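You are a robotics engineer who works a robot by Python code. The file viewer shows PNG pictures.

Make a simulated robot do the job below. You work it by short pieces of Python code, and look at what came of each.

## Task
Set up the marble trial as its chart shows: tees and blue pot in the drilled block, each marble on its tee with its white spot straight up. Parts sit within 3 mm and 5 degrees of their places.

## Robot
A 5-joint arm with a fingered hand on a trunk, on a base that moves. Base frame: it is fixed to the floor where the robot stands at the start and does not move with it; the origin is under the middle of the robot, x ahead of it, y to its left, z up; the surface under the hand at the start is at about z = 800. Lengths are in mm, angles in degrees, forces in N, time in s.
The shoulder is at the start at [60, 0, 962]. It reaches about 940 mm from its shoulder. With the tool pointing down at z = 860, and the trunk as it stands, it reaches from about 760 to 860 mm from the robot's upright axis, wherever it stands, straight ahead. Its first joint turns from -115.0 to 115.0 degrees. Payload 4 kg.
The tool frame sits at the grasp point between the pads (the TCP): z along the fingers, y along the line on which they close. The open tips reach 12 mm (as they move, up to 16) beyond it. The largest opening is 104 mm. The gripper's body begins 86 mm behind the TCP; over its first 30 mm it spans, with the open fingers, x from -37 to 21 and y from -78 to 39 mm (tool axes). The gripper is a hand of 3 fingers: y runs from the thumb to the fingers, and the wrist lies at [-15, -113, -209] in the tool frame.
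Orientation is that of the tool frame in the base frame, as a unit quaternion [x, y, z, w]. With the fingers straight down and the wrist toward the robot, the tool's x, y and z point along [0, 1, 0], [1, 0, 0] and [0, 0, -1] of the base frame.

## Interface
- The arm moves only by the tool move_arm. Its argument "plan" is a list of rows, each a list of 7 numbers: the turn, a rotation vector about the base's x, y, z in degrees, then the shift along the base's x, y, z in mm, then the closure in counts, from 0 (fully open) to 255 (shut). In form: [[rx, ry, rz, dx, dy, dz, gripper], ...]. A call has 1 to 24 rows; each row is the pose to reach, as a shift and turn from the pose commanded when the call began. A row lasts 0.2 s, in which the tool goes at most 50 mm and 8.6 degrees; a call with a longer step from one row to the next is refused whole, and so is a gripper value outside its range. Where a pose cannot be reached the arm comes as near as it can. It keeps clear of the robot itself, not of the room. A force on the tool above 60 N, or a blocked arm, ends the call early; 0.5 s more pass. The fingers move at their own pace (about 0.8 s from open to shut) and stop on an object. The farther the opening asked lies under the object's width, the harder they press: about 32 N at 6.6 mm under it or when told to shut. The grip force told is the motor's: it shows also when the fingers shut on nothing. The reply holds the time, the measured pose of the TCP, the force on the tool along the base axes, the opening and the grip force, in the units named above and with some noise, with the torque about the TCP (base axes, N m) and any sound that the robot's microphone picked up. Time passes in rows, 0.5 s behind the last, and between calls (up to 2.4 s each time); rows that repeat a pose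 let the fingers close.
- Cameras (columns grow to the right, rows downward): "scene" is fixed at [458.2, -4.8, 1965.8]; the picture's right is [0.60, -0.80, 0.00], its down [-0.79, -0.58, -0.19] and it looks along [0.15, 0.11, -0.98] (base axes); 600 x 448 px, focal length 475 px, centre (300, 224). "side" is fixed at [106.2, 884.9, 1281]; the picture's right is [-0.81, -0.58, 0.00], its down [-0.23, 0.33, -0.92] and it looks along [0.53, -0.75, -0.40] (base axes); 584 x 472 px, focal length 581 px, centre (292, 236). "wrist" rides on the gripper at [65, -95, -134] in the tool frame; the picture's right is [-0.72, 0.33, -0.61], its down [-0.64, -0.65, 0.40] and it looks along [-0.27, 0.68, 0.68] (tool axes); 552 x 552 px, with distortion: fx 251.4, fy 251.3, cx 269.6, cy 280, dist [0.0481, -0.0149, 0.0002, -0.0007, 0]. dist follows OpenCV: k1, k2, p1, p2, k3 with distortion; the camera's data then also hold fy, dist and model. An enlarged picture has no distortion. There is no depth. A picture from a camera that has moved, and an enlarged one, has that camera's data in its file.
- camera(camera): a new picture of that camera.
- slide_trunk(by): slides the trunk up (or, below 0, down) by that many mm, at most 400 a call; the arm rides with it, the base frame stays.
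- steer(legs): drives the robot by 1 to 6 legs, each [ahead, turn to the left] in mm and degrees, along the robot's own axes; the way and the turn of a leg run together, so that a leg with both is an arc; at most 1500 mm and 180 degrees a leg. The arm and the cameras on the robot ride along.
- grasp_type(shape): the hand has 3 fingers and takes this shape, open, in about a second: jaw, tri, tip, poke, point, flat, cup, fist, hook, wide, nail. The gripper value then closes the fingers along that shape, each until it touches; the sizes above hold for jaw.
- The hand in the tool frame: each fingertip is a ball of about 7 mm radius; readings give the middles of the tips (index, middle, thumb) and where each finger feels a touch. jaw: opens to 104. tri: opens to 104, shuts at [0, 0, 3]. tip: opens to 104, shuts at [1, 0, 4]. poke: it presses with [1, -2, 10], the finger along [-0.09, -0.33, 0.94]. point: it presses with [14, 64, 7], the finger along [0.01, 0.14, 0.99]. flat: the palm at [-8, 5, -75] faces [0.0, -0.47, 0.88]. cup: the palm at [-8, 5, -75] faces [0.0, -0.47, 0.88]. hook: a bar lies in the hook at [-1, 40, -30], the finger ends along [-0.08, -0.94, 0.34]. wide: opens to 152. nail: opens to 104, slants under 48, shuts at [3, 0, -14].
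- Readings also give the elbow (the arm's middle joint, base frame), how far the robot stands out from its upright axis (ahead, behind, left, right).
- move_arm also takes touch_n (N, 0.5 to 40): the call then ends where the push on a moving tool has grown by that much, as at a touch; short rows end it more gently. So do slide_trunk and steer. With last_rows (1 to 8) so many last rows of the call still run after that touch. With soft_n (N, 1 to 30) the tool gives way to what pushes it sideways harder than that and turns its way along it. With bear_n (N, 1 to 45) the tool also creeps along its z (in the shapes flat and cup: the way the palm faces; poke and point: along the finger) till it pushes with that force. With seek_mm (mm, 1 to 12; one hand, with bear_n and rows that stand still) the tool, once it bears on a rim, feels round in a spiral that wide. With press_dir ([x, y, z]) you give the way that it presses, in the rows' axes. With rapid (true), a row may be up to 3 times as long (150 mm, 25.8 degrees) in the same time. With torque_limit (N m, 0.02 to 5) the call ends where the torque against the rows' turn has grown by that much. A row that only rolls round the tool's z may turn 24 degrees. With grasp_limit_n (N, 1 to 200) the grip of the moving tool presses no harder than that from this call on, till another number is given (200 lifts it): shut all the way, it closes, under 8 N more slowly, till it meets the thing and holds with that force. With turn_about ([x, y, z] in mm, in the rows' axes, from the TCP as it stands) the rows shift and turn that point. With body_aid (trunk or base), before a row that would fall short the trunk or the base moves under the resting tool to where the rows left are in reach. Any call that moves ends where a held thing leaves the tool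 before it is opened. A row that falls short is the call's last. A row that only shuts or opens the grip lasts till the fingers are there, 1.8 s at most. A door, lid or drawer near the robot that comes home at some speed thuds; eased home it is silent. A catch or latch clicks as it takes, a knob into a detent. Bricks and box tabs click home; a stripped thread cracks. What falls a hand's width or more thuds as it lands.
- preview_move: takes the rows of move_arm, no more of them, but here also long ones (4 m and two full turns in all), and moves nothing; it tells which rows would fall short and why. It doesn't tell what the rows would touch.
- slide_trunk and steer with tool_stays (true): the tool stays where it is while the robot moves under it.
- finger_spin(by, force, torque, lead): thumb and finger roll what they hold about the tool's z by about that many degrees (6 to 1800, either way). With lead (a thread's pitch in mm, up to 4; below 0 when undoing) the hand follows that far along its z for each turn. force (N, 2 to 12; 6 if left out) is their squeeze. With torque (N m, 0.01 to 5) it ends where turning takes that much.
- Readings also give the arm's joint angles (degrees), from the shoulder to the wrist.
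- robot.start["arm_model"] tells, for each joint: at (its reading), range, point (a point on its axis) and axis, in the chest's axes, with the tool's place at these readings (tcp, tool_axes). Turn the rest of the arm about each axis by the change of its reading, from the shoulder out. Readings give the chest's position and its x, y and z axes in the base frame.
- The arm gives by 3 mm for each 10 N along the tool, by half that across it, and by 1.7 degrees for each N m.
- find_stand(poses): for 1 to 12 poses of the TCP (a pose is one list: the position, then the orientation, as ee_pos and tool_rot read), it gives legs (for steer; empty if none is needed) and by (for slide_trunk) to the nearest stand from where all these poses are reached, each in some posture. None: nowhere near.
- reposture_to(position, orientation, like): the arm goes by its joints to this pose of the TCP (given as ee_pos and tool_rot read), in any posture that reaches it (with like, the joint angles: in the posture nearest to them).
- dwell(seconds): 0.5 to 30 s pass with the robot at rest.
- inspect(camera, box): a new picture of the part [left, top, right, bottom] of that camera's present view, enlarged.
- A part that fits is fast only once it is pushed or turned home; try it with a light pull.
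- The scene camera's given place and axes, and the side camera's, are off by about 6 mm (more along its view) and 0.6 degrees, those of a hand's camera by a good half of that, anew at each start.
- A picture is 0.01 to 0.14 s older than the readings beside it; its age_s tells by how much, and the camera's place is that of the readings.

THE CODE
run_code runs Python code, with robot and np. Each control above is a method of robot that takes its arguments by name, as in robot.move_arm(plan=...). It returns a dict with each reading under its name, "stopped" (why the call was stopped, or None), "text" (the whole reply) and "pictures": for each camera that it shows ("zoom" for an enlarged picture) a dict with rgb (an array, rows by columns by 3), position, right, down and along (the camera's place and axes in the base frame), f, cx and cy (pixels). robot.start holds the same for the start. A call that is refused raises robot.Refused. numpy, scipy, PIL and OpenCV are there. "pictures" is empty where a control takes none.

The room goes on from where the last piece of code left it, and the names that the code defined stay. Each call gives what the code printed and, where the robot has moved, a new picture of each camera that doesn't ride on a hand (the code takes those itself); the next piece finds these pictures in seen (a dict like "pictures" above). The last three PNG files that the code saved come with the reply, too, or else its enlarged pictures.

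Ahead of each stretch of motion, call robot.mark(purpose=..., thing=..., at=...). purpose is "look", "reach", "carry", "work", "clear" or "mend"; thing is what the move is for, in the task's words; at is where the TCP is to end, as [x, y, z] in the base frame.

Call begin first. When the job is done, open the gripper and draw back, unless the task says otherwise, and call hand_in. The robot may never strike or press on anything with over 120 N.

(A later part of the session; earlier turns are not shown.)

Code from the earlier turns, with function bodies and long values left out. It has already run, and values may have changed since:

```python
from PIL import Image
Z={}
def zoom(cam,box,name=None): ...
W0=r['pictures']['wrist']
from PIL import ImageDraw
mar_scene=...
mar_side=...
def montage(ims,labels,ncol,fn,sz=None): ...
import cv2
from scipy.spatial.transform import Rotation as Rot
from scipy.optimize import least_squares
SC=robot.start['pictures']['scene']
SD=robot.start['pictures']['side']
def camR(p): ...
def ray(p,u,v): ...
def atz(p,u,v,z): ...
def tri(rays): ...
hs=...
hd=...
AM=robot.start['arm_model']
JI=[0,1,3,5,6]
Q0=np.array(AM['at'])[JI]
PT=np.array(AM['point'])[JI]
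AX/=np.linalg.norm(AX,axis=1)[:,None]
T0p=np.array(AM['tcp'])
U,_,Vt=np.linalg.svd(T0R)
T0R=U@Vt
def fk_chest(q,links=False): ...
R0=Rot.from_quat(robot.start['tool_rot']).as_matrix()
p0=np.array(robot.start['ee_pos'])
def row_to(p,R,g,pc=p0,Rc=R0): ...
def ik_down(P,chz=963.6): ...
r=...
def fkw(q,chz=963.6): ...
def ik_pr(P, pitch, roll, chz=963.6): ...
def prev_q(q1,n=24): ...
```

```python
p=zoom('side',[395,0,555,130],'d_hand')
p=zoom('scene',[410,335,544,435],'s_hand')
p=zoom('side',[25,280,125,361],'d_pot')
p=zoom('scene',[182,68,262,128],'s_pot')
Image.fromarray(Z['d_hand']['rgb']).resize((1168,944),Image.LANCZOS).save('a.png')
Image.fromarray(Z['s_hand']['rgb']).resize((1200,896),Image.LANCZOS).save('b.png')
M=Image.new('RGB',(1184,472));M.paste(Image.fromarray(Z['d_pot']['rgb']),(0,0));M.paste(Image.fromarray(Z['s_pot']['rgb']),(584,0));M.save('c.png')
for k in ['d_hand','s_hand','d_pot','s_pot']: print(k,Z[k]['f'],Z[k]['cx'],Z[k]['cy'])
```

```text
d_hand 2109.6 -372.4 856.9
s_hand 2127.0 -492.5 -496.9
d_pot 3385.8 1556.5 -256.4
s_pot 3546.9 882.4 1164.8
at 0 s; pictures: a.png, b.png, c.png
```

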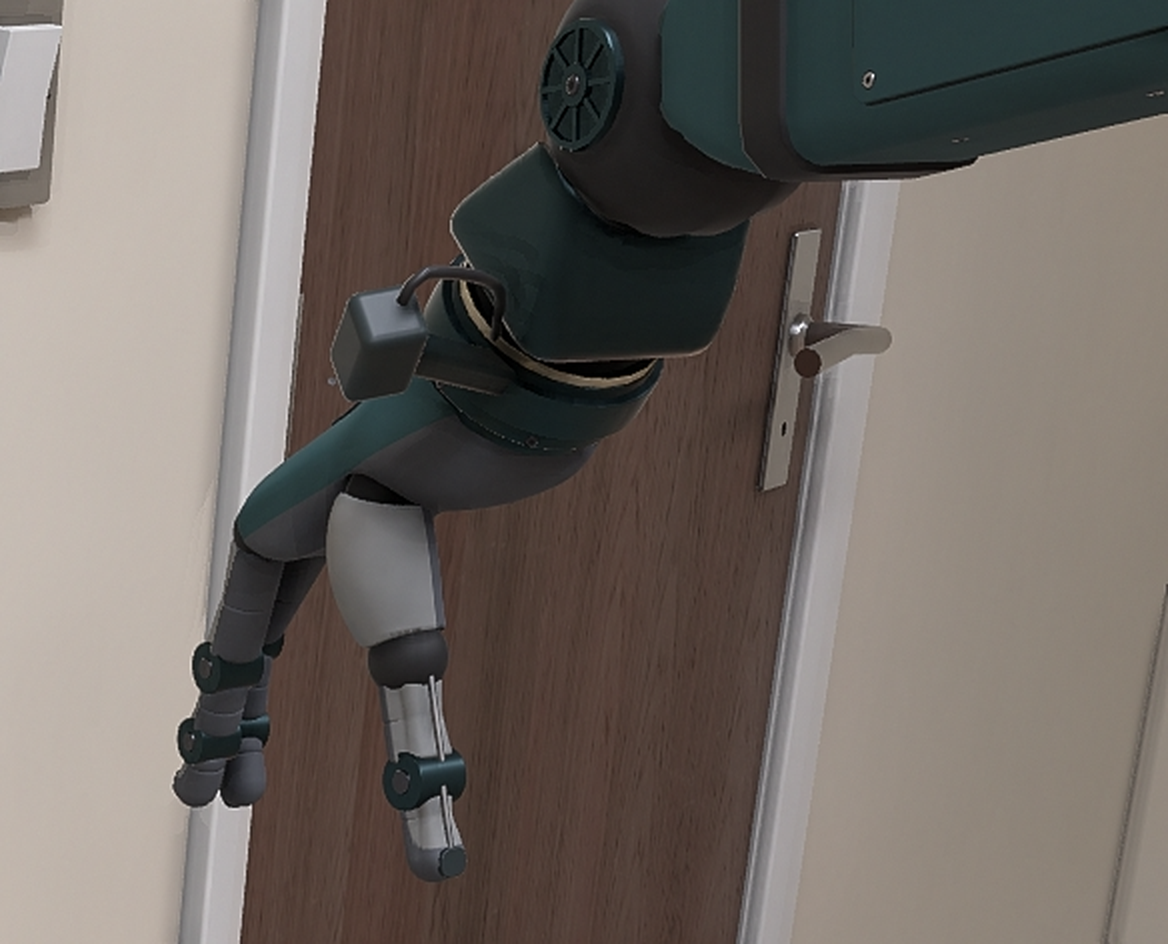

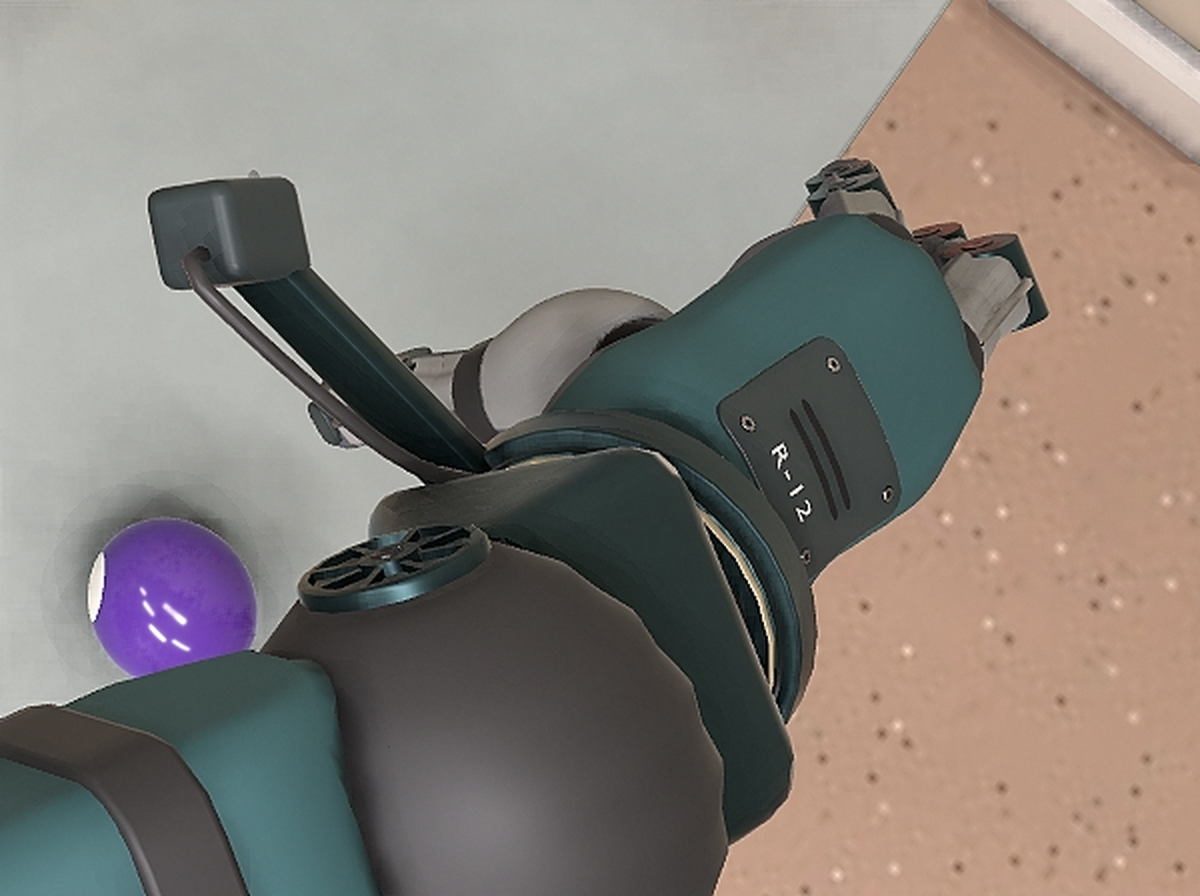

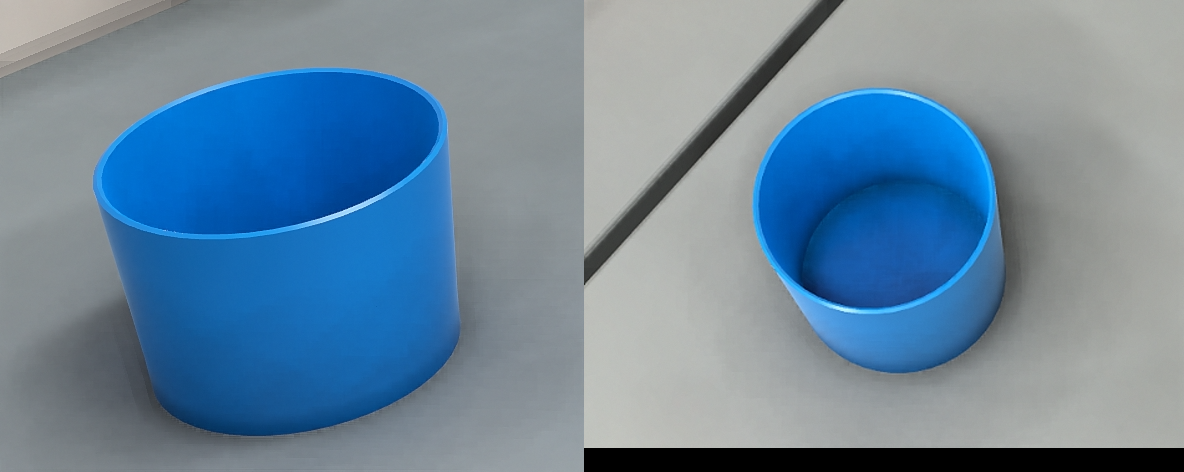

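```python
from scipy.ndimage import map_coordinates, gaussian_filter
CORR={'scene':np.zeros(6),'side':np.zeros(6),'wrist':np.zeros(6)}   # rotvec(deg, camera axes), shift (mm, camera axes)
def campose(p,cam,corr=None):
    c=CORR[cam] if corr is None else corr
    R=camR(p); o=np.array(p['position'],float)+R.T@c[3:6]
    return o,Rot.from_rotvec(np.radians(c[:3])).as_matrix()@R
def proj(p,cam,X,corr=None):
    o,R=campose(p,cam,corr); Y=(np.atleast_2d(X)-o)@R.T
    x=Y[:,:2]/Y[:,2:3]
    if p.get('dist') is not None:
        k1,k2,p1,p2,k3=p['dist']; r2=(x**2).sum(1); a=1+k1*r2+k2*r2**2+k3*r2**3
        x=np.c_[x[:,0]*a+2*p1*x[:,0]*x[:,1]+p2*(r2+2*x[:,0]**2), x[:,1]*a+p1*(r2+2*x[:,1]**2)+2*p2*x[:,0]*x[:,1]]
    return np.c_[x[:,0]*p['f']+p['cx'],x[:,1]*p.get('fy',p['f'])+p['cy']]
def camdirs(p,uv):
    uv=np.atleast_2d(uv).astype(float)
    x=np.c_[(uv[:,0]-p['cx'])/p['f'],(uv[:,1]-p['cy'])/p.get('fy',p['f'])]
    if p.get('dist') is not None:
        K=np.array([[p['f'],0,p['cx']],[0,p['fy'],p['cy']],[0,0,1.]])
        x=cv2.undistortPoints(uv[:,None,:],K,np.array(p['dist'],float))[:,0]
    d=np.c_[x,np.ones(len(x))]; return d/np.linalg.norm(d,axis=1)[:,None]
def rays(p,cam,uv):
    o,R=campose(p,cam); return o,camdirs(p,uv)@R
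def onz(p,cam,uv,z):
    o,d=rays(p,cam,uv); return o+d*((z-o[2])/d[:,2])[:,None]
BASEP={'scene':SC,'side':SD}
def look(cam,X,size,base=None,maxz=6.5):
    b=BASEP.get(cam) if base is None else base
    u,v=proj(b,cam,X)[0]; o,R=campose(b,cam); dist=(R@(np.array(X)-o))[2]
    H,W=b['rgb'].shape[:2]
    h=max(size*b['f']/dist/2,H/maxz/2); w=h*W/H
    u=np.clip(u,w,W-w); v=np.clip(v,h,H-h)
    return robot.inspect(camera=cam,box=[float(u-w),float(v-h),float(u+w),float(v+h)])['pictures']['zoom']
PXO=0.5  # pixel centre offset
def samp(img,uv):
    return np.stack([map_coordinates(img[...,c],[uv[...,1]-PXO,uv[...,0]-PXO],order=1,mode='nearest') for c in range(img.shape[2])],-1)
def edge_search(p,cam,P3,offs,score,sig=0.8):
    # P3: (n,m,3) sample points ; returns index(float) of best edge for each n and strength
    img=gaussian_filter(p['rgb'].astype(float),(sig,sig,0))
    uv=proj(p,cam,P3.reshape(-1,3)).reshape(P3.shape[0],P3.shape[1],2)
    S=samp(img,uv); g=score(S)
    i=np.clip(g[:,1:-1].argmax(1)+1,1,g.shape[1]-2); n=np.arange(len(i))
    a,b,c=g[n,i-1],g[n,i],g[n,i+1]; den=a-2*b+c
    fr=np.where(np.abs(den)>1e-9,0.5*(a-c)/np.where(np.abs(den)>1e-9,den,1),0).clip(-1,1)
    H,W=p['rgb'].shape[:2]
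    inside=(uv[n,i,0]>2)&(uv[n,i,0]<W-2)&(uv[n,i,1]>2)&(uv[n,i,1]<H-2)
    return np.interp(i+fr,np.arange(len(offs)),offs),b*inside
def sc_any(S): return np.linalg.norm(np.gradient(S,axis=1),axis=2)
def sc_bright_out(S): return np.gradient(S.mean(2),axis=1)
def sc_dark_out(S): return -np.gradient(S.mean(2),axis=1)
def rob_circle(xy,w,c0,r0,fixr=False,tol=0.35):
    best=None; rng=np.random.default_rng(0); idx=np.where(w>0)[0]
    if len(idx)<6: return np.array(c0),r0,np.zeros(len(xy),bool)
    for it in range(300):
        s=xy[rng.choice(idx,3,replace=False)]
        A=np.c_[2*s,np.ones(3)]
        try: x=np.linalg.solve(A,(s**2).sum(1))
        except: continue
        r=np.sqrt(max(x[2]+x[0]**2+x[1]**2,0))
        if abs(r-r0)>(0.5 if fixr else 0.2*r0): continue
        inl=(np.abs(np.linalg.norm(xy-x[:2],axis=1)-r)<tol)&(w>0)
        if best is None or inl.sum()>best[0]: best=(inl.sum(),x[:2],r,inl)
    if best is None: return np.array(c0),r0,np.zeros(len(xy),bool)
    _,c,r,inl=best
    for it in range(2):
        s=least_squares(lambda x:np.linalg.norm(xy[inl]-x[:2],axis=1)-x[2],[*c,r]); c,r=s.x[:2],s.x[2]
        inl=(np.abs(np.linalg.norm(xy-c,axis=1)-r)<tol)&(w>0)
    return c,r,inl
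def fit_ring(p,cam,C,r,rng_=(4,1.2),score=sc_any,n=90,tol=0.35,N=None):
    C=np.array(C,float); th=np.arange(n)*2*np.pi/n
    e1,e2=np.array([1.,0,0]),np.array([0,1.,0])
    if N is not None:
        e1=np.cross(N,[0.3,0.5,0.81]);e1/=np.linalg.norm(e1);e2=np.cross(N,e1)
    E2=np.c_[np.cos(th),np.sin(th)];E=E2[:,:1]*e1+E2[:,1:]*e2; r0=r
    for d in rng_:
        offs=np.linspace(-d,d,int(d*10)+11)
        P3=C+E[:,None,:]*(r+offs)[None,:,None]
        o,st=edge_search(p,cam,P3,offs,score)
        xy=E2*(r+o)[:,None]
        c,r,inl=rob_circle(xy,st>0.1*np.median(st),[0,0],r0,tol=tol); pts=C+xy[:,:1]*e1+xy[:,1:]*e2
        C=C+c[0]*e1+c[1]*e2
    return dict(C=C,r=r,n=int(inl.sum()),pts=pts,inl=inl)
def sat_drop(S):
    mx=S.max(2);mn=S.min(2); return -np.gradient((mx-mn),axis=1)
def fit_ball(p,cam,C,r,rng_=(5,1.5),score=sc_any,tol=0.3):
    o,_=campose(p,cam); C=np.array(C,float); D=np.linalg.norm(C-o)
    rr=r/np.sqrt(1-(r/D)**2)
    for d in rng_:
        N=(C-o)/np.linalg.norm(C-o); C=o+N*D
        f=fit_ring(p,cam,C,rr,(d,),score,tol=tol,N=N); C=f['C']; rr=f['r']
    f['r']=rr/np.sqrt(1+(rr/D)**2); f['D']=D
    return f
def crop_fit(p,cam,f,sz=240,mar=1.5):
    uv=proj(p,cam,f['pts']); c=proj(p,cam,f['C'])[0]; h=max(np.abs(uv-c).max()*mar,10)
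    I=Image.fromarray(p['rgb']).transform((sz,sz),Image.EXTENT,(c[0]-h,c[1]-h,c[0]+h,c[1]+h),Image.BICUBIC)
    d=ImageDraw.Draw(I)
    for q,ok in zip((uv-c+h)*sz/2/h,f['inl']): d.point(tuple(q),fill=(0,255,255) if ok else (255,0,0))
    return np.array(I)
OBS=[]
def addobs(name,p,cam,C,w=1.0,tag=None):
    uv=proj(p,cam,C); OBS.append(dict(name=name,cam=cam,p={k:p[k] for k in ('position','right','down','along')},d=camdirs(p,uv)[0],w=w,tag=tag))
PTS={}
for k in hs:
    n,u,v=hs[k]; PTS[k]=tri([ray(Z[n],u,v),ray(SD,*hd[k])])[0]
ims=[];ls=[]
for cam in ('scene','side'):
    for k in hs:
        p=look(cam,PTS[k],60); f=fit_ring(p,cam,PTS[k],8.3,(3.5,1.5),sc_bright_out)
        ims.append(crop_fit(p,cam,f,150));ls.append(k); print(cam,k,f['C'],round(f['r'],2),f['n']); addobs(k,p,cam,f['C'])
RAD={'O':17.5,'G':14,'P':21}
for k in mar_scene: PTS[k]=tri([ray(SC,*mar_scene[k]),ray(SD,*mar_side[k])])[0]
PTS={('m'+k if k in mar_scene else k):v for k,v in PTS.items()}
for cam in ('scene','side'):
    for k in mar_scene:
        p=look(cam,PTS['m'+k],60); f=fit_ball(p,cam,PTS['m'+k],RAD[k[0]])
        ims.append(crop_fit(p,cam,f,150,1.2));ls.append(k); print(cam,k,f['C'],round(f['r'],2),f['n']); addobs('m'+k,p,cam,f['C'])
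montage(ims,ls,10,'a.png')
```

```text
scene F1 [620.69 318.11 837.12] 8.36 79
scene F2 [617.59 240.77 836.25] 8.39 66
scene F3 [614.37 163.06 836.65] 8.32 72
scene F4 [611.15  85.3  837.03] 8.29 73
scene F5 [607.94   7.54 837.34] 8.3 84
scene B1 [690.92 276.56 836.53] 8.36 74
scene B2 [687.74 198.98 836.91] 8.33 83
scene B3 [684.56 121.23 836.91] 8.34 73
scene B4 [681.44  43.45 836.88] 8.32 78
scene B5 [678.19 -34.34 837.2 ] 8.33 71
side F1 [622.3  320.84 837.12] 8.16 77
side F2 [620.49 241.67 836.25] 8.09 79
side F3 [617.14 164.07 836.65] 8.02 77
side F4 [613.58  87.01 837.03] 8.19 66
side F5 [610.19   9.69 837.34] 8.19 62
side B1 [693.37 278.59 836.53] 8.1 85
side B2 [689.9  201.17 836.91] 8.1 76
side B3 [686.99 123.2  836.91] 7.96 69
side B4 [683.84  45.55 836.88] 8.3 60
side B5 [680.98 -32.32 837.2 ] 7.85 66
scene O1 [422.05 437.23 826.95] 17.74 90
scene O2 [410.58 158.08 829.02] 17.67 90
scene P1 [404.79  18.89 832.9 ] 20.91 83
scene G1 [ 455.63 -196.96  815.86] 14.0 81
scene P2 [ 478.65 -356.74  823.89] 20.63 62
scene O3 [ 730.75 -392.15  816.76] 17.64 80
scene O4 [ 796.35 -299.78  816.35] 17.61 89
scene G2 [787.42 191.87 813.04] 14.04 83
scene O5 [802.57 292.89 817.25] 17.64 80
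scene G3 [558.87 482.54 813.46] 14.28 74
side O1 [423.35 438.57 827.31] 17.75 90
side O2 [411.96 160.25 828.57] 17.72 78
side P1 [407.02  19.56 831.73] 20.87 71
side G1 [ 458.84 -196.48  815.01] 14.24 86
side P2 [ 481.49 -354.93  822.42] 20.78 84
side O3 [ 734.41 -390.92  817.18] 17.49 88
side O4 [ 799.56 -298.01  817.13] 17.46 86
side G2 [789.66 193.79 813.7 ] 14.33 73
side O5 [804.19 295.71 817.16] 17.67 75
side G3 [559.97 485.04 814.24] 14.37 87
at 0 s; pictures: a.png
```

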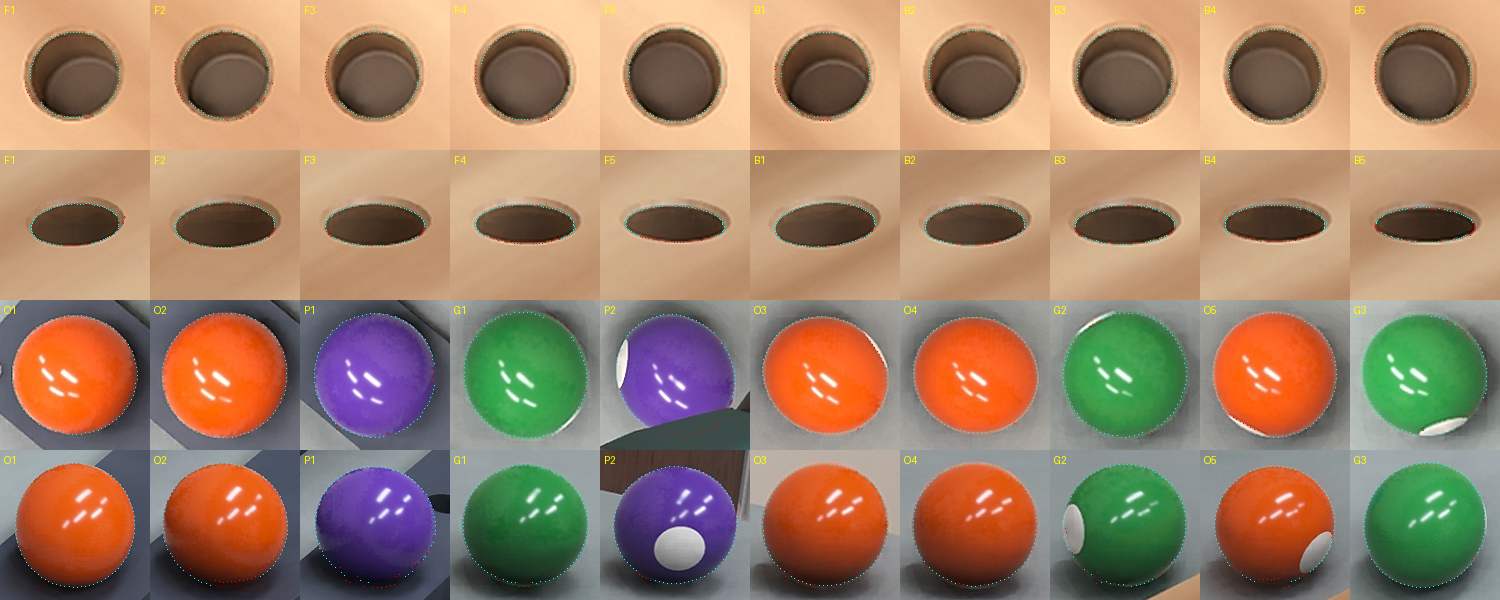

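```python
tee_sc=[(192.6,205.6),(210.7,220.2),(228,235),(243.8,247.9),(260,260.6),(277.8,275.5),(294.7,289),(312.1,303.2),(329.3,317.6),(348.3,332.5)]
tee_sd=[(273.5,317.5),(297,312),(317.5,307),(338,285),(356,262.5),(372.5,269),(388,250.5),(403,240.5),(415.5,240),(427.3,215.5)]
tee_col='KGSGKSGGSK'
ims=[];ls=[]
for i in range(10):
    X,e=tri([ray(SC,*tee_sc[i]),ray(SD,*tee_sd[i])]); PTS['T%d'%i]=X; print(i,tee_col[i],X,np.round(e,1))
FT={}
for cam,px in (('scene',tee_sc),('side',tee_sd)):
    for i in range(10):
        k='T%d'%i; X=onz(BASEP[cam],cam,px[i],PTS[k][2])[0]
        p=look(cam,X,60); f=fit_ring(p,cam,X,7.8,(2.0,1.2),sc_any,tol=0.3); FT[cam,k]=(p,f)
        ims.append(crop_fit(p,cam,f,150,2.0));ls.append(k); print(cam,k,f['C'],round(f['r'],2),f['n'])
montage(ims,ls,10,'a.png')
```

```text
0 K [514.09 353.8  867.71] [1.3 1.3]
1 G [512.58 301.56 851.18] [1. 1.]
2 S [510.4  250.01 835.09] [1.7 1.7]
3 G [507.53 197.29 849.99] [1.5 1.5]
4 K [505.85 145.61 868.47] [1.7 1.7]
5 S [503.17  93.95 836.46] [0.6 0.6]
6 G [501.25  42.24 851.64] [0.9 0.9]
7 G [498.47  -9.85 852.53] [0.2 0.2]
8 S [496.27 -61.84 835.17] [0.2 0.2]
9 K [ 495.91 -113.15  868.02] [2.3 2.3]
scene T0 [513.27 352.33 867.71] 7.77 89
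scene T1 [511.2  300.72 851.18] 7.81 86
scene T2 [509.12 248.98 835.09] 7.9 90
scene T3 [506.97 197.44 849.99] 7.94 90
scene T4 [504.69 145.31 868.47] 7.98 90
scene T5 [502.66  93.42 836.46] 7.93 78
scene T6 [500.52  41.78 851.64] 7.98 90
scene T7 [498.33 -10.02 852.53] 7.98 88
scene T8 [496.27 -61.86 835.17] 7.97 76
scene T9 [ 494.   -113.57  868.02] 7.96 79
side T0 [514.87 354.74 867.71] 7.35 90
side T1 [513.36 302.04 851.18] 7.37 90
side T2 [511.42 249.9  835.09] 7.37 86
side T3 [510.56 196.05 849.99] 7.38 88
side T4 [506.28 148.18 868.47] 7.25 83
side T5 [504.31  96.15 836.46] 7.32 88
side T6 [503.12  42.75 851.64] 7.29 85
side T7 [500.33  -7.45 852.53] 7.24 79
side T8 [499.56 -62.19 835.17] 7.31 77
side T9 [ 497.   -112.44  868.02] 7.27 66
at 0 s; pictures: a.png
```

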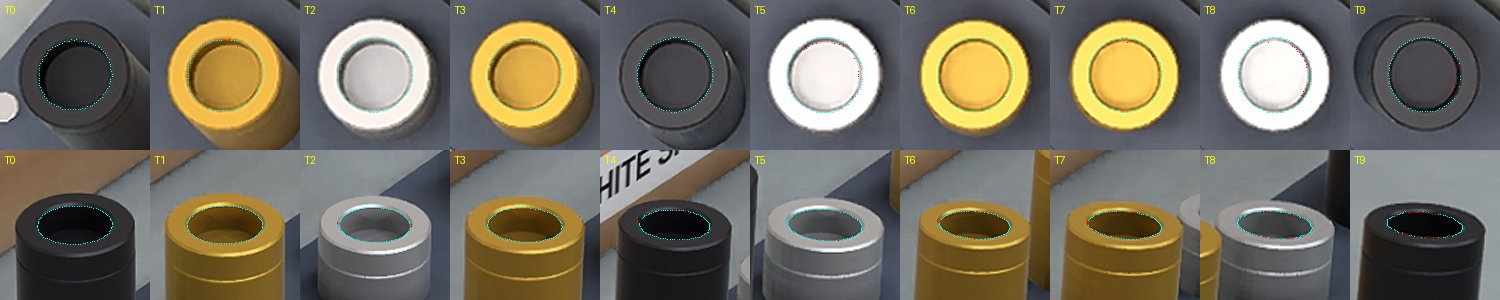

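```python
for (cam,k),(p,f) in FT.items(): addobs(k,p,cam,f['C'],w=1.0 if cam=='scene' else 0.6)
ims=[];ls=[]
RAD={'O':17.5,'G':14,'P':20.7}
for k,px in (('O4',(141.5,224)),('O3',(202,274)),('P2',(179,473.5))):
    print(proj(W0,'wrist',PTS['m'+k]),px)
    X=onz(W0,'wrist',px,PTS['m'+k][2])[0]
    p=look('wrist',X,60,base=W0); f=fit_ball(p,'wrist',X,RAD[k[0]])
    print(k,f['C'],f['r'],f['n'],{a:b for a,b in p.items() if a!='rgb'}); ims.append(crop_fit(p,'wrist',f,300,1.2));ls.append(k); addobs('m'+k,p,'wrist',f['C'],tag=0)
# pot rim and recess
X,e=tri([ray(Z['s_pot'],291,201),ray(Z['d_pot'],270,153)]);print('pot',X,e);PTS['pot']=X
for cam in ('scene','side'):
    X0=onz(Z['s_pot' if cam=='scene' else 'd_pot'],cam,(291,201) if cam=='scene' else (270,153),X[2])[0]
    p=look(cam,X0,110); f=fit_ring(p,cam,X0,40,(3,1.2),sc_any); print(cam,f['C'],f['r'],f['n']); ims.append(crop_fit(p,cam,f,300,1.2));ls.append('pot'); addobs('pot',p,cam,f['C'],w=0.5)
X,e=tri([ray(Z['s_blkR'],335,231),ray(Z['d_rackR'],177,44)]);print('rec',X,e);PTS['rec']=X
for cam in ('scene','side'):
    X0=onz(Z['s_blkR' if cam=='scene' else 'd_rackR'],cam,(335,231) if cam=='scene' else (177,44),X[2])[0]
    p=look(cam,X0,110); f=fit_ring(p,cam,X0,40,(3,1.2),sc_bright_out); print(cam,f['C'],f['r'],f['n']); ims.append(crop_fit(p,cam,f,300,1.2));ls.append('rec'); addobs('rec',p,cam,f['C'],w=0.5)
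montage(ims,ls,4,'a.png')
```

```text
[[141.86 224.39]] (141.5, 224)
O4 [ 798.36 -298.63  816.49] 17.5896829624667 90 {'position': array([ 541.8, -230. , 1154.2]), 'right': array([-0.14, -0.78,  0.61]), 'down': array([-0.9 , -0.16, -0.41]), 'along': array([ 0.41, -0.61, -0.68]), 'f': 1648.9, 'cx': 1101.8, 'cy': 638.9, 'age_s': 0.036}
[[202.9  274.39]] (202, 274)
O3 [ 733.33 -390.22  817.11] 17.523553806857027 90 {'position': array([ 541.8, -230. , 1154.2]), 'right': array([-0.14, -0.78,  0.61]), 'down': array([-0.9 , -0.16, -0.41]), 'along': array([ 0.41, -0.61, -0.68]), 'f': 1634.9, 'cx': 711.9, 'cy': 314.6, 'age_s': 0.036}
[[179.07 478.1 ]] (179, 473.5)
P2 [ 484.11 -355.96  823.62] 20.469449664326085 87 {'position': array([ 541.8, -230. , 1154.2]), 'right': array([-0.14, -0.78,  0.61]), 'down': array([-0.9 , -0.16, -0.41]), 'along': array([ 0.41, -0.61, -0.68]), 'f': 1666.4, 'cx': 860.4, 'cy': -971.7, 'age_s': 0.036}
pot [779.19 481.57 855.23] [np.float64(1.7075671959684975), np.float64(1.707567195968398)]
scene [777.97 480.53 855.23] 38.94375123230901 83
side [783.52 479.82 855.23] 40.02495997255903 65
rec [ 637.95 -149.87  837.42] [np.float64(1.3767936161014436), np.float64(1.376793616101445)]
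scene [ 637.27 -150.4   837.42] 38.19306473333723 89
side [ 641.14 -150.26  837.42] 40.268303900304225 58
at 0 s; pictures: a.png
```

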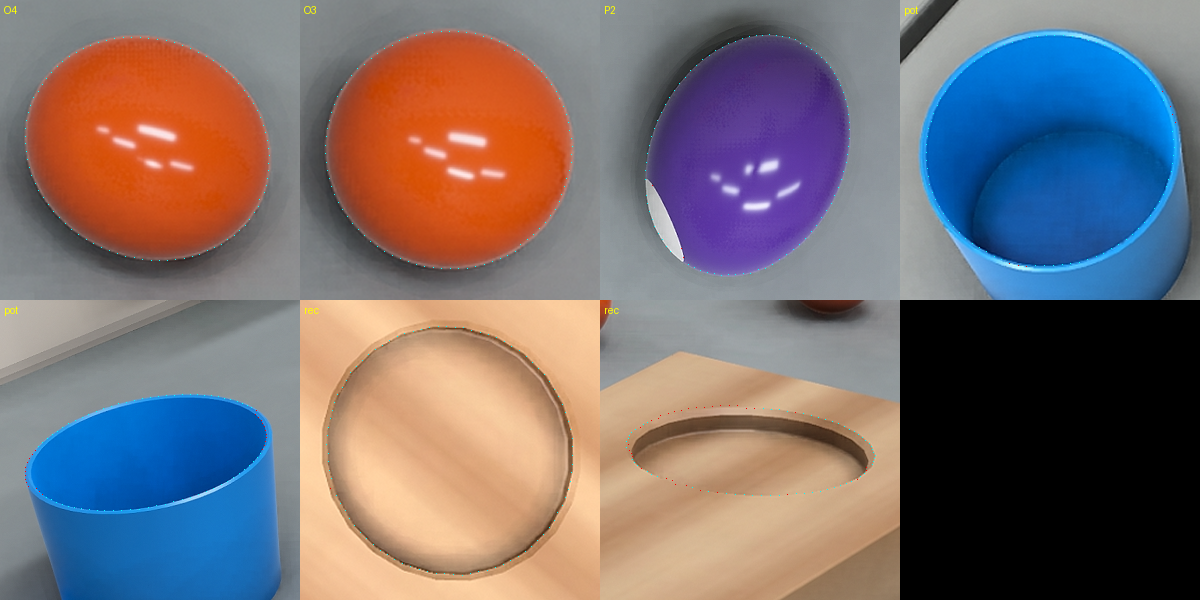

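```python
from scipy.sparse import lil_matrix
OBS=[o for o in OBS if not (o['name'] in('pot','rec') and o['cam']=='side')]
RAD={'O':17.55,'G':14.1,'P':20.65}
GROUPS={'blk':[(k,0) for k in hs]+[('rec',-1.0)],'tab':[('m'+k,RAD[k[0]]) for k in ['G1','P2','O3','O4','G2','O5','G3']]+[('pot',55.5)],
        'tK':[('T%d'%i,0) for i in range(10) if tee_col[i]=='K'],'tG':[('T%d'%i,0) for i in range(10) if tee_col[i]=='G'],'tS':[('T%d'%i,0) for i in range(10) if tee_col[i]=='S']}
GZ={};TAGC={}
FIXED={}  # name -> (xyz, sigma)
def bundle(verbose=True,sp=0.4,sa=0.08):
    names=sorted({o['name'] for o in OBS}); ni={n:i for i,n in enumerate(names)}
    tags=sorted({o['tag'] for o in OBS if o['tag'] is not None}); ti={t:i for i,t in enumerate(tags)}
    gs=list(GROUPS); cams=['scene','side','wrist']
    x0=np.r_[np.concatenate([CORR[c] for c in cams]),np.concatenate([PTS[n] for n in names]),[PTS[GROUPS[g][0][0]][2]-GROUPS[g][0][1] for g in gs],np.zeros(6*len(tags))]
    o1=18;o2=o1+3*len(names);o3=o2+len(gs)
    Rn=np.array([camR(o['p']) for o in OBS]);On=np.array([o['p']['position'] for o in OBS],float);D=np.array([o['d'] for o in OBS])
    ci=np.array([cams.index(o['cam']) for o in OBS]);pi=np.array([ni[o['name']] for o in OBS]);tg=np.array([ti[o['tag']] if o['tag'] is not None else len(tags) for o in OBS]);w=np.array([o['w'] for o in OBS])
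    E1=np.cross(D,[0,1,0.01]);E1/=np.linalg.norm(E1,axis=1)[:,None];E2=np.cross(D,E1)
    def errs(x):
        C=x[:18].reshape(3,6)[ci]+np.r_[x[o3:].reshape(-1,6),np.zeros((1,6))][tg]; P=x[o1:o2].reshape(-1,3)[pi]
        Y=np.einsum('nij,nj->ni',Rn,P-On)-C[:,3:]
        Y=Rot.from_rotvec(np.radians(C[:,:3])).apply(Y)
        return np.c_[(Y*E1).sum(1),(Y*E2).sum(1)]
    def res(x):
        P=x[o1:o2].reshape(-1,3)
        r=[(errs(x)*w[:,None]/0.2).ravel(),x[:18]/np.array([.45]*3+[5,5,8]+[.45]*3+[5,5,8]+[.3]*3+[3]*3),(x[o3:].reshape(-1,6)/([sa]*3+[sp]*3)).ravel()]
        r.append([(P[ni[n],2]-dz-x[o2+j])/(0.2 if n not in('pot','rec') else 1) for j,g in enumerate(gs) for n,dz in GROUPS[g] if n in ni])
        for n,(X,s) in FIXED.items(): r.append((P[ni[n]]-X)/s)
        r.append(((P-x0[o1:o2].reshape(-1,3))/100).ravel())
        return np.concatenate(r)
    s=least_squares(res,x0,loss='soft_l1',f_scale=2.0,max_nfev=60); x=s.x
    for j,c in enumerate(cams): CORR[c]=x[6*j:6*j+6].copy()
    for n in names: PTS[n]=x[o1:o2].reshape(-1,3)[ni[n]].copy()
    for j,g in enumerate(gs): GZ[g]=x[o2+j]
    for t in tags: TAGC[t]=x[o3:].reshape(-1,6)[ti[t]]
    e=np.linalg.norm(errs(x),axis=1)
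    cov=np.linalg.inv(s.jac.T@s.jac); sd=np.sqrt(np.diag(cov))[o1:o2].reshape(-1,3)
    if verbose:
        for c in cams: print(c,CORR[c],'rms',np.sqrt((e[ci==cams.index(c)]**2).mean()).round(2))
        print({g:round(float(z),1) for g,z in GZ.items()},'sd F3',sd[ni['F3']])
        print('big',[(o['name'],o['cam'],o['tag'],round(float(a),2)) for o,a in zip(OBS,e) if a>0.6])
    return s
s=bundle()
for k,v in PTS.items(): print(k,v)
```

```text
scene [-0.05  0.2   0.08  4.48 -1.42  0.45] rms 0.04
side [-0.1   0.02 -0.19  0.53  3.64  1.13] rms 0.06
wrist [ 0.02  0.02 -0.06  0.36  0.26 -1.73] rms 0.02
{'blk': 834.6, 'tab': 797.7, 'tK': 864.9, 'tG': 848.9, 'tS': 832.8} sd F3 [2.81 2.91 3.41]
big []
F1 [623.13 320.08 834.52]
F2 [620.05 242.28 834.55]
F3 [616.97 164.39 834.6 ]
F4 [613.9   86.52 834.53]
F5 [610.82   8.57 834.51]
B1 [693.53 278.36 834.57]
B2 [690.45 200.56 834.6 ]
B3 [687.38 122.62 834.6 ]
B4 [684.35  44.7  834.5 ]
B5 [681.33 -33.25 834.62]
mO1 [423.59 439.08 824.94]
mO2 [412.62 159.34 824.93]
mP1 [407.12  19.58 828.58]
mG1 [ 458.71 -196.7   811.85]
mP2 [ 481.98 -357.28  818.42]
mO3 [ 734.03 -390.81  815.22]
mO4 [ 799.37 -298.29  815.26]
mG2 [789.97 193.45 811.92]
mO5 [805.2  294.9  815.26]
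mG3 [560.72 484.75 811.79]
T0 [515.39 354.26 864.87]
T1 [513.36 302.31 848.85]
T2 [511.34 250.41 832.85]
T3 [509.26 198.46 848.86]
T4 [507.19 146.53 864.87]
T5 [505.22  94.53 832.84]
T6 [503.15  42.64 848.85]
T7 [501.09  -9.3  848.86]
T8 [499.07 -61.17 832.84]
T9 [ 496.97 -113.14  864.87]
pot [780.48 483.09 853.23]
rec [ 640.65 -149.74  833.56]
at 0 s; pictures: none, as the robot has not moved
```

```python
ALPHA=24.0
def ball_pixels(p,cam,C,r,edge=0.985,step=1):
    c=proj(p,cam,C)[0]; o,R=campose(p,cam); D=np.linalg.norm(C-o); h=r*p['f']/(R@(C-o))[2]*1.9
    H,W=p['rgb'].shape[:2]
    step=max(1,int(h/110))
    us,vs=np.meshgrid(np.arange(max(0,int(c[0]-h)),min(W,int(c[0]+h)),step),np.arange(max(0,int(c[1]-h)),min(H,int(c[1]+h)),step))
    us=us.ravel();vs=vs.ravel()
    o,d=rays(p,cam,np.c_[us+PXO,vs+PXO]); b=d@(C-o); dd=D*D-b*b; ok=dd<(r*edge)**2
    t=b[ok]-np.sqrt(r*r-dd[ok]); n=(o+d[ok]*t[:,None]-C)/r
    return n,p['rgb'][vs[ok],us[ok]].astype(float),d[ok],r*p['f']/D
def fib(n):
    i=np.arange(n)+.5;z=1-2*i/n;t=np.pi*(1+5**.5)*i;return np.c_[np.sqrt(1-z*z)*np.cos(t),np.sqrt(1-z*z)*np.sin(t),z]
FIB=fib(4000)
def whiteness(rgb):
    ch=rgb.max(1)-rgb.min(1); sat=ch/(rgb.max(1)+1); s0=np.percentile(sat,65)
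    return np.clip((0.85*s0-sat)/(0.85*s0-0.1),0,1)
def fit_spot(views,alpha=None,s0=None,within=None,minv=70):
    # views: list of (p,cam,C,r)
    N=[];Wh=[];Eps=[]
    for p,cam,C,r in views:
        n,rgb,d,rp=ball_pixels(p,cam,np.array(C,float),r); w=whiteness(rgb); ok=rgb.max(1)>minv
        N.append(n[ok]);Wh.append(w[ok]);Eps.append(np.full(ok.sum(),1.0/rp))
    N=np.concatenate(N);Wh=np.concatenate(Wh);Eps=np.concatenate(Eps); a=np.radians(alpha or ALPHA)
    cand=FIB if s0 is None else FIB[FIB@s0>np.cos(np.radians(within or 30))]
    sub=np.random.default_rng(0).choice(len(N),min(len(N),12000),replace=False)
    sc=((cand@N[sub].T)>np.cos(a))@(2*Wh[sub]-1); s=cand[sc.argmax()]
    e1=np.cross(s,[.3,.5,.8]);e1/=np.linalg.norm(e1);e2=np.cross(s,e1); near=N@s>np.cos(a+0.25)
    def S(x): v=s+x[0]*e1+x[1]*e2; return v/np.linalg.norm(v)
    def res(x,k):
        ang=np.arccos(np.clip(N[near]@S(x),-1,1)); aa=a+(x[2] if alpha==0 else 0)
        return 1/(1+np.exp(np.clip((ang-aa)/(k*Eps[near]),-30,30)))-Wh[near]
    x=np.zeros(3)
    if near.sum()<10: return s,0,0
    for k in (2.0,0.8): x=least_squares(res,x,args=(k,),loss='soft_l1',f_scale=0.3).x
    return S(x),np.degrees(a+x[2]),sc.max()*len(N)/len(sub)
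def crop_spot(p,cam,C,r,s,sz=240,alpha=None):
    C=np.array(C,float);o,R=campose(p,cam); c=proj(p,cam,C)[0]; h=r*p['f']/(R@(C-o))[2]*1.35
    I=Image.fromarray(p['rgb']).transform((sz,sz),Image.EXTENT,(c[0]-h,c[1]-h,c[0]+h,c[1]+h),Image.BICUBIC); d=ImageDraw.Draw(I)
    N=(C-o)/np.linalg.norm(C-o);e1=np.cross(N,[.3,.5,.8]);e1/=np.linalg.norm(e1);e2=np.cross(N,e1)
    th=np.linspace(0,2*np.pi,60)[:,None]; D=np.linalg.norm(C-o)
    for q in (proj(p,cam,C+r/np.sqrt(1-(r/D)**2)*(np.cos(th)*e1+np.sin(th)*e2))-c+h)*sz/2/h: d.point(tuple(q),fill=(255,255,0))
    if s is not None:
        a=np.radians(alpha or ALPHA);e1=np.cross(s,[.3,.5,.8]);e1/=np.linalg.norm(e1);e2=np.cross(s,e1)
        n=np.cos(a)*s+np.sin(a)*(np.cos(th)*e1+np.sin(th)*e2); vis=((o-C-r*n)*n).sum(1)>0
        for q,v in zip((proj(p,cam,C+r*n)-c+h)*sz/2/h,vis):
            if v: d.point(tuple(q),fill=(0,255,255))
    return np.array(I)
def azel(s): return np.round([np.degrees(np.arctan2(s[1],s[0])),np.degrees(np.arcsin(s[2]))],1)
SPOT={};ims=[];ls=[];ims2=[]
for k in ['P2','G2','O5','G3','G1','O3','O4']:
    C=PTS['m'+k];r=RAD[k[0]]
    vs=[(look(cam,C,50,maxz=9),cam,C,r) for cam in ('scene','side')]
    if k in('P2','G2','O5'):
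        for v in vs: s,a,sc=fit_spot([v],alpha=0);print('  free',k,v[1],azel(s),round(a,1),round(sc))
    s,a,sc=fit_spot(vs);SPOT[k]=s;print(k,azel(s),round(sc))
    ims.append(crop_spot(*vs[0],s,220));ims2.append(crop_spot(*vs[1],s,220));ls.append(k)
montage(ims+ims2,ls+ls,7,'a.png')
```

```text
free P2 scene [-130.3   14.6] 42.7 661
  free P2 side [115.   -6.5] 25.0 3304
P2 [114.9  -5.4] 3951
  free G2 scene [66.   4.2] 25.9 4
  free G2 side [65.4  8.9] 25.7 945
G2 [67.2  9.7] 954
  free O5 scene [-174.2  -24.2] 27.3 54
  free O5 side [-172.4  -21.1] 24.8 1673
O5 [-173.1  -20.4] 1800
G3 [-122.5  -10.1] 200
G1 [-168.6  -31.7] 3
O3 [-24.1  11.5] 9
O4 [-156.9  -40.9] 2
at 0 s; pictures: a.png
```

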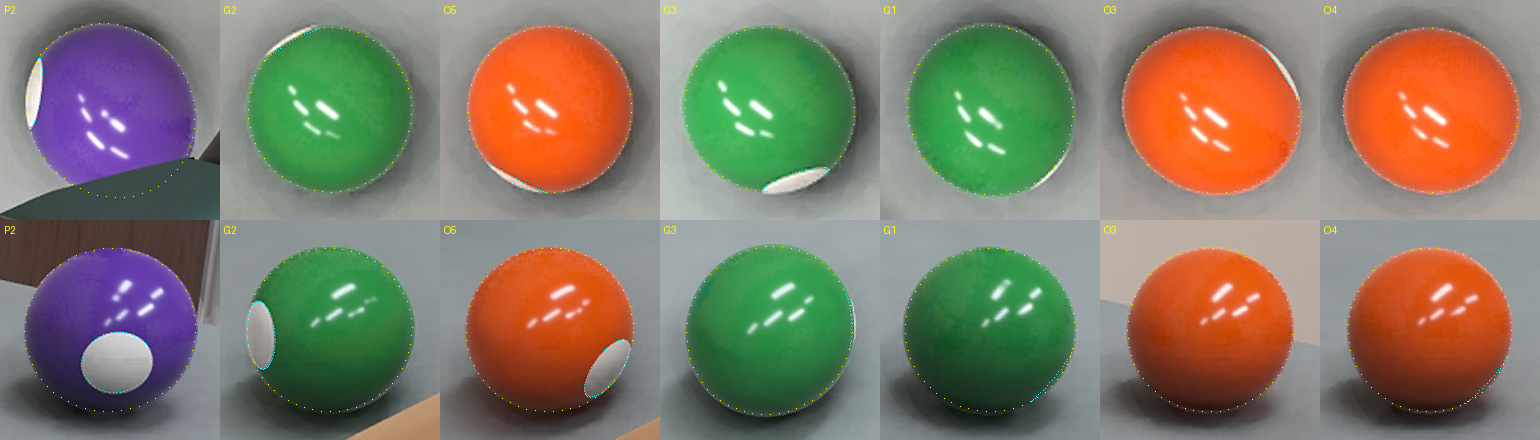

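```python
ALPHA=25.0
ST=robot.start
def tips_world(st):
    R=Rot.from_quat(st['tool_rot']).as_matrix(); return np.array(st['ee_pos'])+np.array(st['fingertips'])@R.T
def draw_balls(p,cam,Cs,r,scale=1,col=(255,255,0),I=None):
    if I is None: I=Image.fromarray(p['rgb']).resize((p['rgb'].shape[1]*scale,p['rgb'].shape[0]*scale),Image.LANCZOS)
    d=ImageDraw.Draw(I);o,R=campose(p,cam)
    for C in np.atleast_2d(Cs):
        N=(C-o)/np.linalg.norm(C-o);e1=np.cross(N,[.3,.5,.8]);e1/=np.linalg.norm(e1);e2=np.cross(N,e1);th=np.linspace(0,2*np.pi,50)[:,None]
        for q in proj(p,cam,C+r*(np.cos(th)*e1+np.sin(th)*e2))*scale: d.point(tuple(q),fill=col)
    return I
tw=tips_world(ST)
p=look('side',tw.mean(0),120); A=draw_balls(p,'side',tw,7)
p=look('wrist',tw[:2].mean(0),60,base=W0); B=draw_balls(p,'wrist',tw,7)
p=look('wrist',tw[2],60,base=W0); C_=draw_balls(p,'wrist',tw,7)
M=Image.new('RGB',(584+552*2,552));M.paste(A,(0,0));M.paste(B,(584,0));M.paste(C_,(584+552,0));M.save('a.png')
```

```text
at 0 s; pictures: a.png
```

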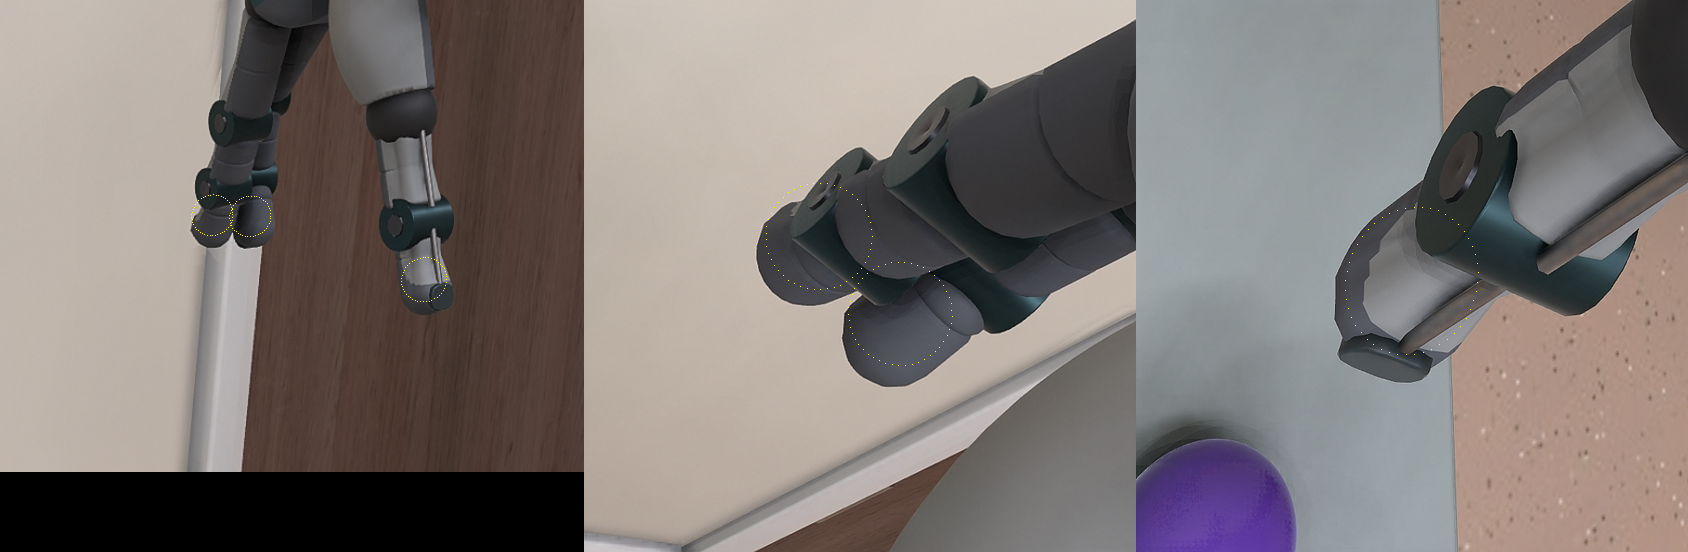

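```python
CH=np.array([0.,0.,963.6]); CHY=0.0   # chest position and heading
def Rz(a): return Rot.from_euler('z',a,degrees=True).as_matrix()
_p,_R,_pts=fk_chest([0,0,0,0,0],True)
AXR=T0R.T@AX[4]; J6T=T0R.T@(PT[3]-T0p)
def R_of(q1,pitch,roll): return fk_chest([q1,0,0,pitch,roll])[1]
PD=142.99
def pose_of(P,pitch,roll,off=(0,0,0)):
    """tool pose such that tool point off is at P"""
    Rb=R_of(0,pitch,roll); v=Rb@(np.array(off,float)-J6T)
    Pl=Rz(-CHY)@(np.array(P,float)-CH); d=Pl[:2]-[60,0]; rho=np.linalg.norm(d)
    yaw=np.degrees(np.arctan2(d[1],d[0])-np.arcsin(v[1]/rho))
    R=Rz(yaw+CHY)@Rb
    return np.array(P,float)-R@np.array(off,float),R
def pr_of(R):
    a=R@AXR; P=None
    best=None
    for p0 in (143,190):
        for r0 in (0,90,-90):
            s=least_squares(lambda x:Rot.from_matrix(R_of(*x)@R.T@Rz(CHY)).as_rotvec(),[0,p0,r0])
            if abs(s.x[0])<90 and (best is None or s.cost<best.cost): best=s
    return best.x
class S: pass
S.p=np.array(ST['ee_pos'],float); S.R=Rot.from_quat(ST['tool_rot']).as_matrix(); S.g=0.; S.pitch=PD; S.roll=0.16; S.st=ST; S.off=np.zeros(3)
def meas(st=None):
    st=st or S.st; return np.array(st['ee_pos'],float),Rot.from_quat(st['tool_rot']).as_matrix()
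def brief(r):
    keys=['stopped','time_s','ee_pos','wrist_force','opening','grasp_force','fingertips','joint angles']
    print(' | '.join('%s %s'%(k,r.get(k)) for k in keys))
    extra=[l for l in r['text'].split('\n') if not any(l.startswith(k) for k in ['time_s','ee_pos','tool_rot','wrist_force','ft_torque','opening','grasp_force','shape','fingertips','joint angles','elbow','trunk travel','robot x','stands out','chest'])]
    if extra: print('   ',extra)
def blend(W,rad):
    # polyline through W (n,6: xyz,pitch,roll,g) with rounded corners -> dense samples
    W=[np.array(w,float) for w in W]; out=[W[0]]; 
    def dist(a,b): return max(np.linalg.norm(a[:3]-b[:3]),5.0*np.hypot(*(a[3:5]-b[3:5])),1e-6)
    def line(a,b): return [a+(b-a)*t for t in np.linspace(0,1,40)[1:]]
    for i in range(1,len(W)-1):
        r=rad[i-1] if hasattr(rad,'__len__') else rad
        r1,r2=(r if hasattr(r,'__len__') else (r,r))
        a=W[i]+(W[i-1]-W[i])*min(r1/dist(W[i],W[i-1]),0.5 if i>1 else 0.999); b=W[i]+(W[i+1]-W[i])*min(r2/dist(W[i],W[i+1]),0.5 if i<len(W)-2 else 0.999)
        out+=line(out[-1],a); out+=[(1-t)**2*a+2*t*(1-t)*W[i]+t*t*b for t in np.linspace(0,1,30)[1:]]
    out+=line(out[-1],W[-1]); return np.array(out)
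def plan_path(wps,rad=30,v=40,w=7.0,acc=12,v0=None,v1=None,off=None):
    off=S.off if off is None else np.array(off,float)
    cur=np.r_[S.p+S.R@off,S.pitch,S.roll,S.g]; W=[cur]
    for x in wps:
        x=list(x); W.append(np.array([W[-1][i] if (i>=len(x) or x[i] is None) else x[i] for i in range(6)],float))
    D=blend(W,rad); poses=[pose_of(d[:3],d[3],d[4],off) for d in D]
    ds=np.array([max(np.linalg.norm(a[0]-b[0]),np.degrees(Rot.from_matrix(a[1]@b[1].T).magnitude())*v/w,1e-6) for a,b in zip(poses[:-1],poses[1:])]); s=np.r_[0,np.cumsum(ds)]; L=s[-1]
    ss=np.linspace(0,L,400); v0=v0 or 3; v1=v1 or 2
    vel=np.minimum(v,np.minimum(np.sqrt(v0**2+2*acc*ss),np.sqrt(v1**2+2*acc*(L-ss))))
    t=np.r_[0,np.cumsum(np.diff(ss)/(0.5*(vel[1:]+vel[:-1])))]; n=max(1,int(np.ceil(t[-1])))
    sk=np.interp(np.arange(1,n+1)*t[-1]/n,t,ss)
    return np.array([[np.interp(x,s,D[:,j]) for j in range(6)] for x in sk]),off
def rows_of(K,off):
    rows=[];ps=[]
    for k in K:
        p,R=pose_of(k[:3],k[3],k[4],off); ps.append((p,R)); rows.append([float(x) for x in row_to(p,R,float(np.clip(k[5],0,255)),S.p,S.R)])
    return rows,ps
LOG=[]
def run(K,off,quiet=False,**kw):
    K=np.array(K); nch=int(np.ceil(len(K)/24))
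    for Kc in np.array_split(K,nch):
        rows,ps=rows_of(Kc,off)
        r=robot.move_arm(plan=rows,**kw); S.st=r; LOG.append(r)
        S.p,S.R=ps[-1]; S.pitch,S.roll,S.g=Kc[-1][3:6]
        if r['stopped']:
            S.p,S.R=meas(r); q=r['joint angles']; S.pitch=q[1]+q[3]+q[5]; S.roll=q[6]; break
    if not quiet:
        brief(r); p,R=meas(r); print('   err',p-S.p,np.degrees(Rot.from_matrix(R@S.R.T).as_rotvec()),'rows',len(K),'chest',r['chest position'])
    return r
def go(wps,rad=30,v=40,w=7.0,acc=12,v0=None,v1=None,off=None,hold=0,quiet=False,**kw):
    K,off=plan_path(wps,rad,v,w,acc,v0,v1,off)
    if hold: K=np.r_[K,[K[-1]]*hold]
    return run(K,off,quiet,**kw)
print(pose_of(S.p,PD,0.16)[1]-S.R)
T=PTS['T9']
robot.mark(purpose='reach',thing='black tee',at=[float(T[0]),float(T[1]),float(T[2]-12)])
r=go([(T[0],T[1],T[2]+75,PD,0,130),(T[0],T[1],T[2]+35,PD,0,135)],rad=[(120,35)])
W1=robot.camera(camera='wrist')['pictures']['wrist']
Image.fromarray(W1['rgb']).resize((1104,1104),Image.LANCZOS).save('a.png')
```

```text
[[-0.  0.  0.]
 [ 0.  0. -0.]
 [ 0.  0. -0.]]
stopped None | time_s 2.5 | ee_pos [496.9, -113.0, 898.9] | wrist_force [0.2, -0.3, -0.5] | opening 46.0 | grasp_force 0.0 | fingertips [[6.0, 30.1, 4.0], [-10.3, 30.7, 4.1], [0.5, -29.4, 2.5]] | joint angles [16.4, 0.1, 0.0, 128.9, 0.0, 13.9, -0.1]
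    ["joints allow a turn about the tool's z of: [0.0, 0.0]"]
   err [-0.07  0.14 -0.97] [-0.09 -0.06  0.17] rows 10 chest [-0.5, -0.4, 963.6]
at 2 s; pictures: scene, side, a.png
```

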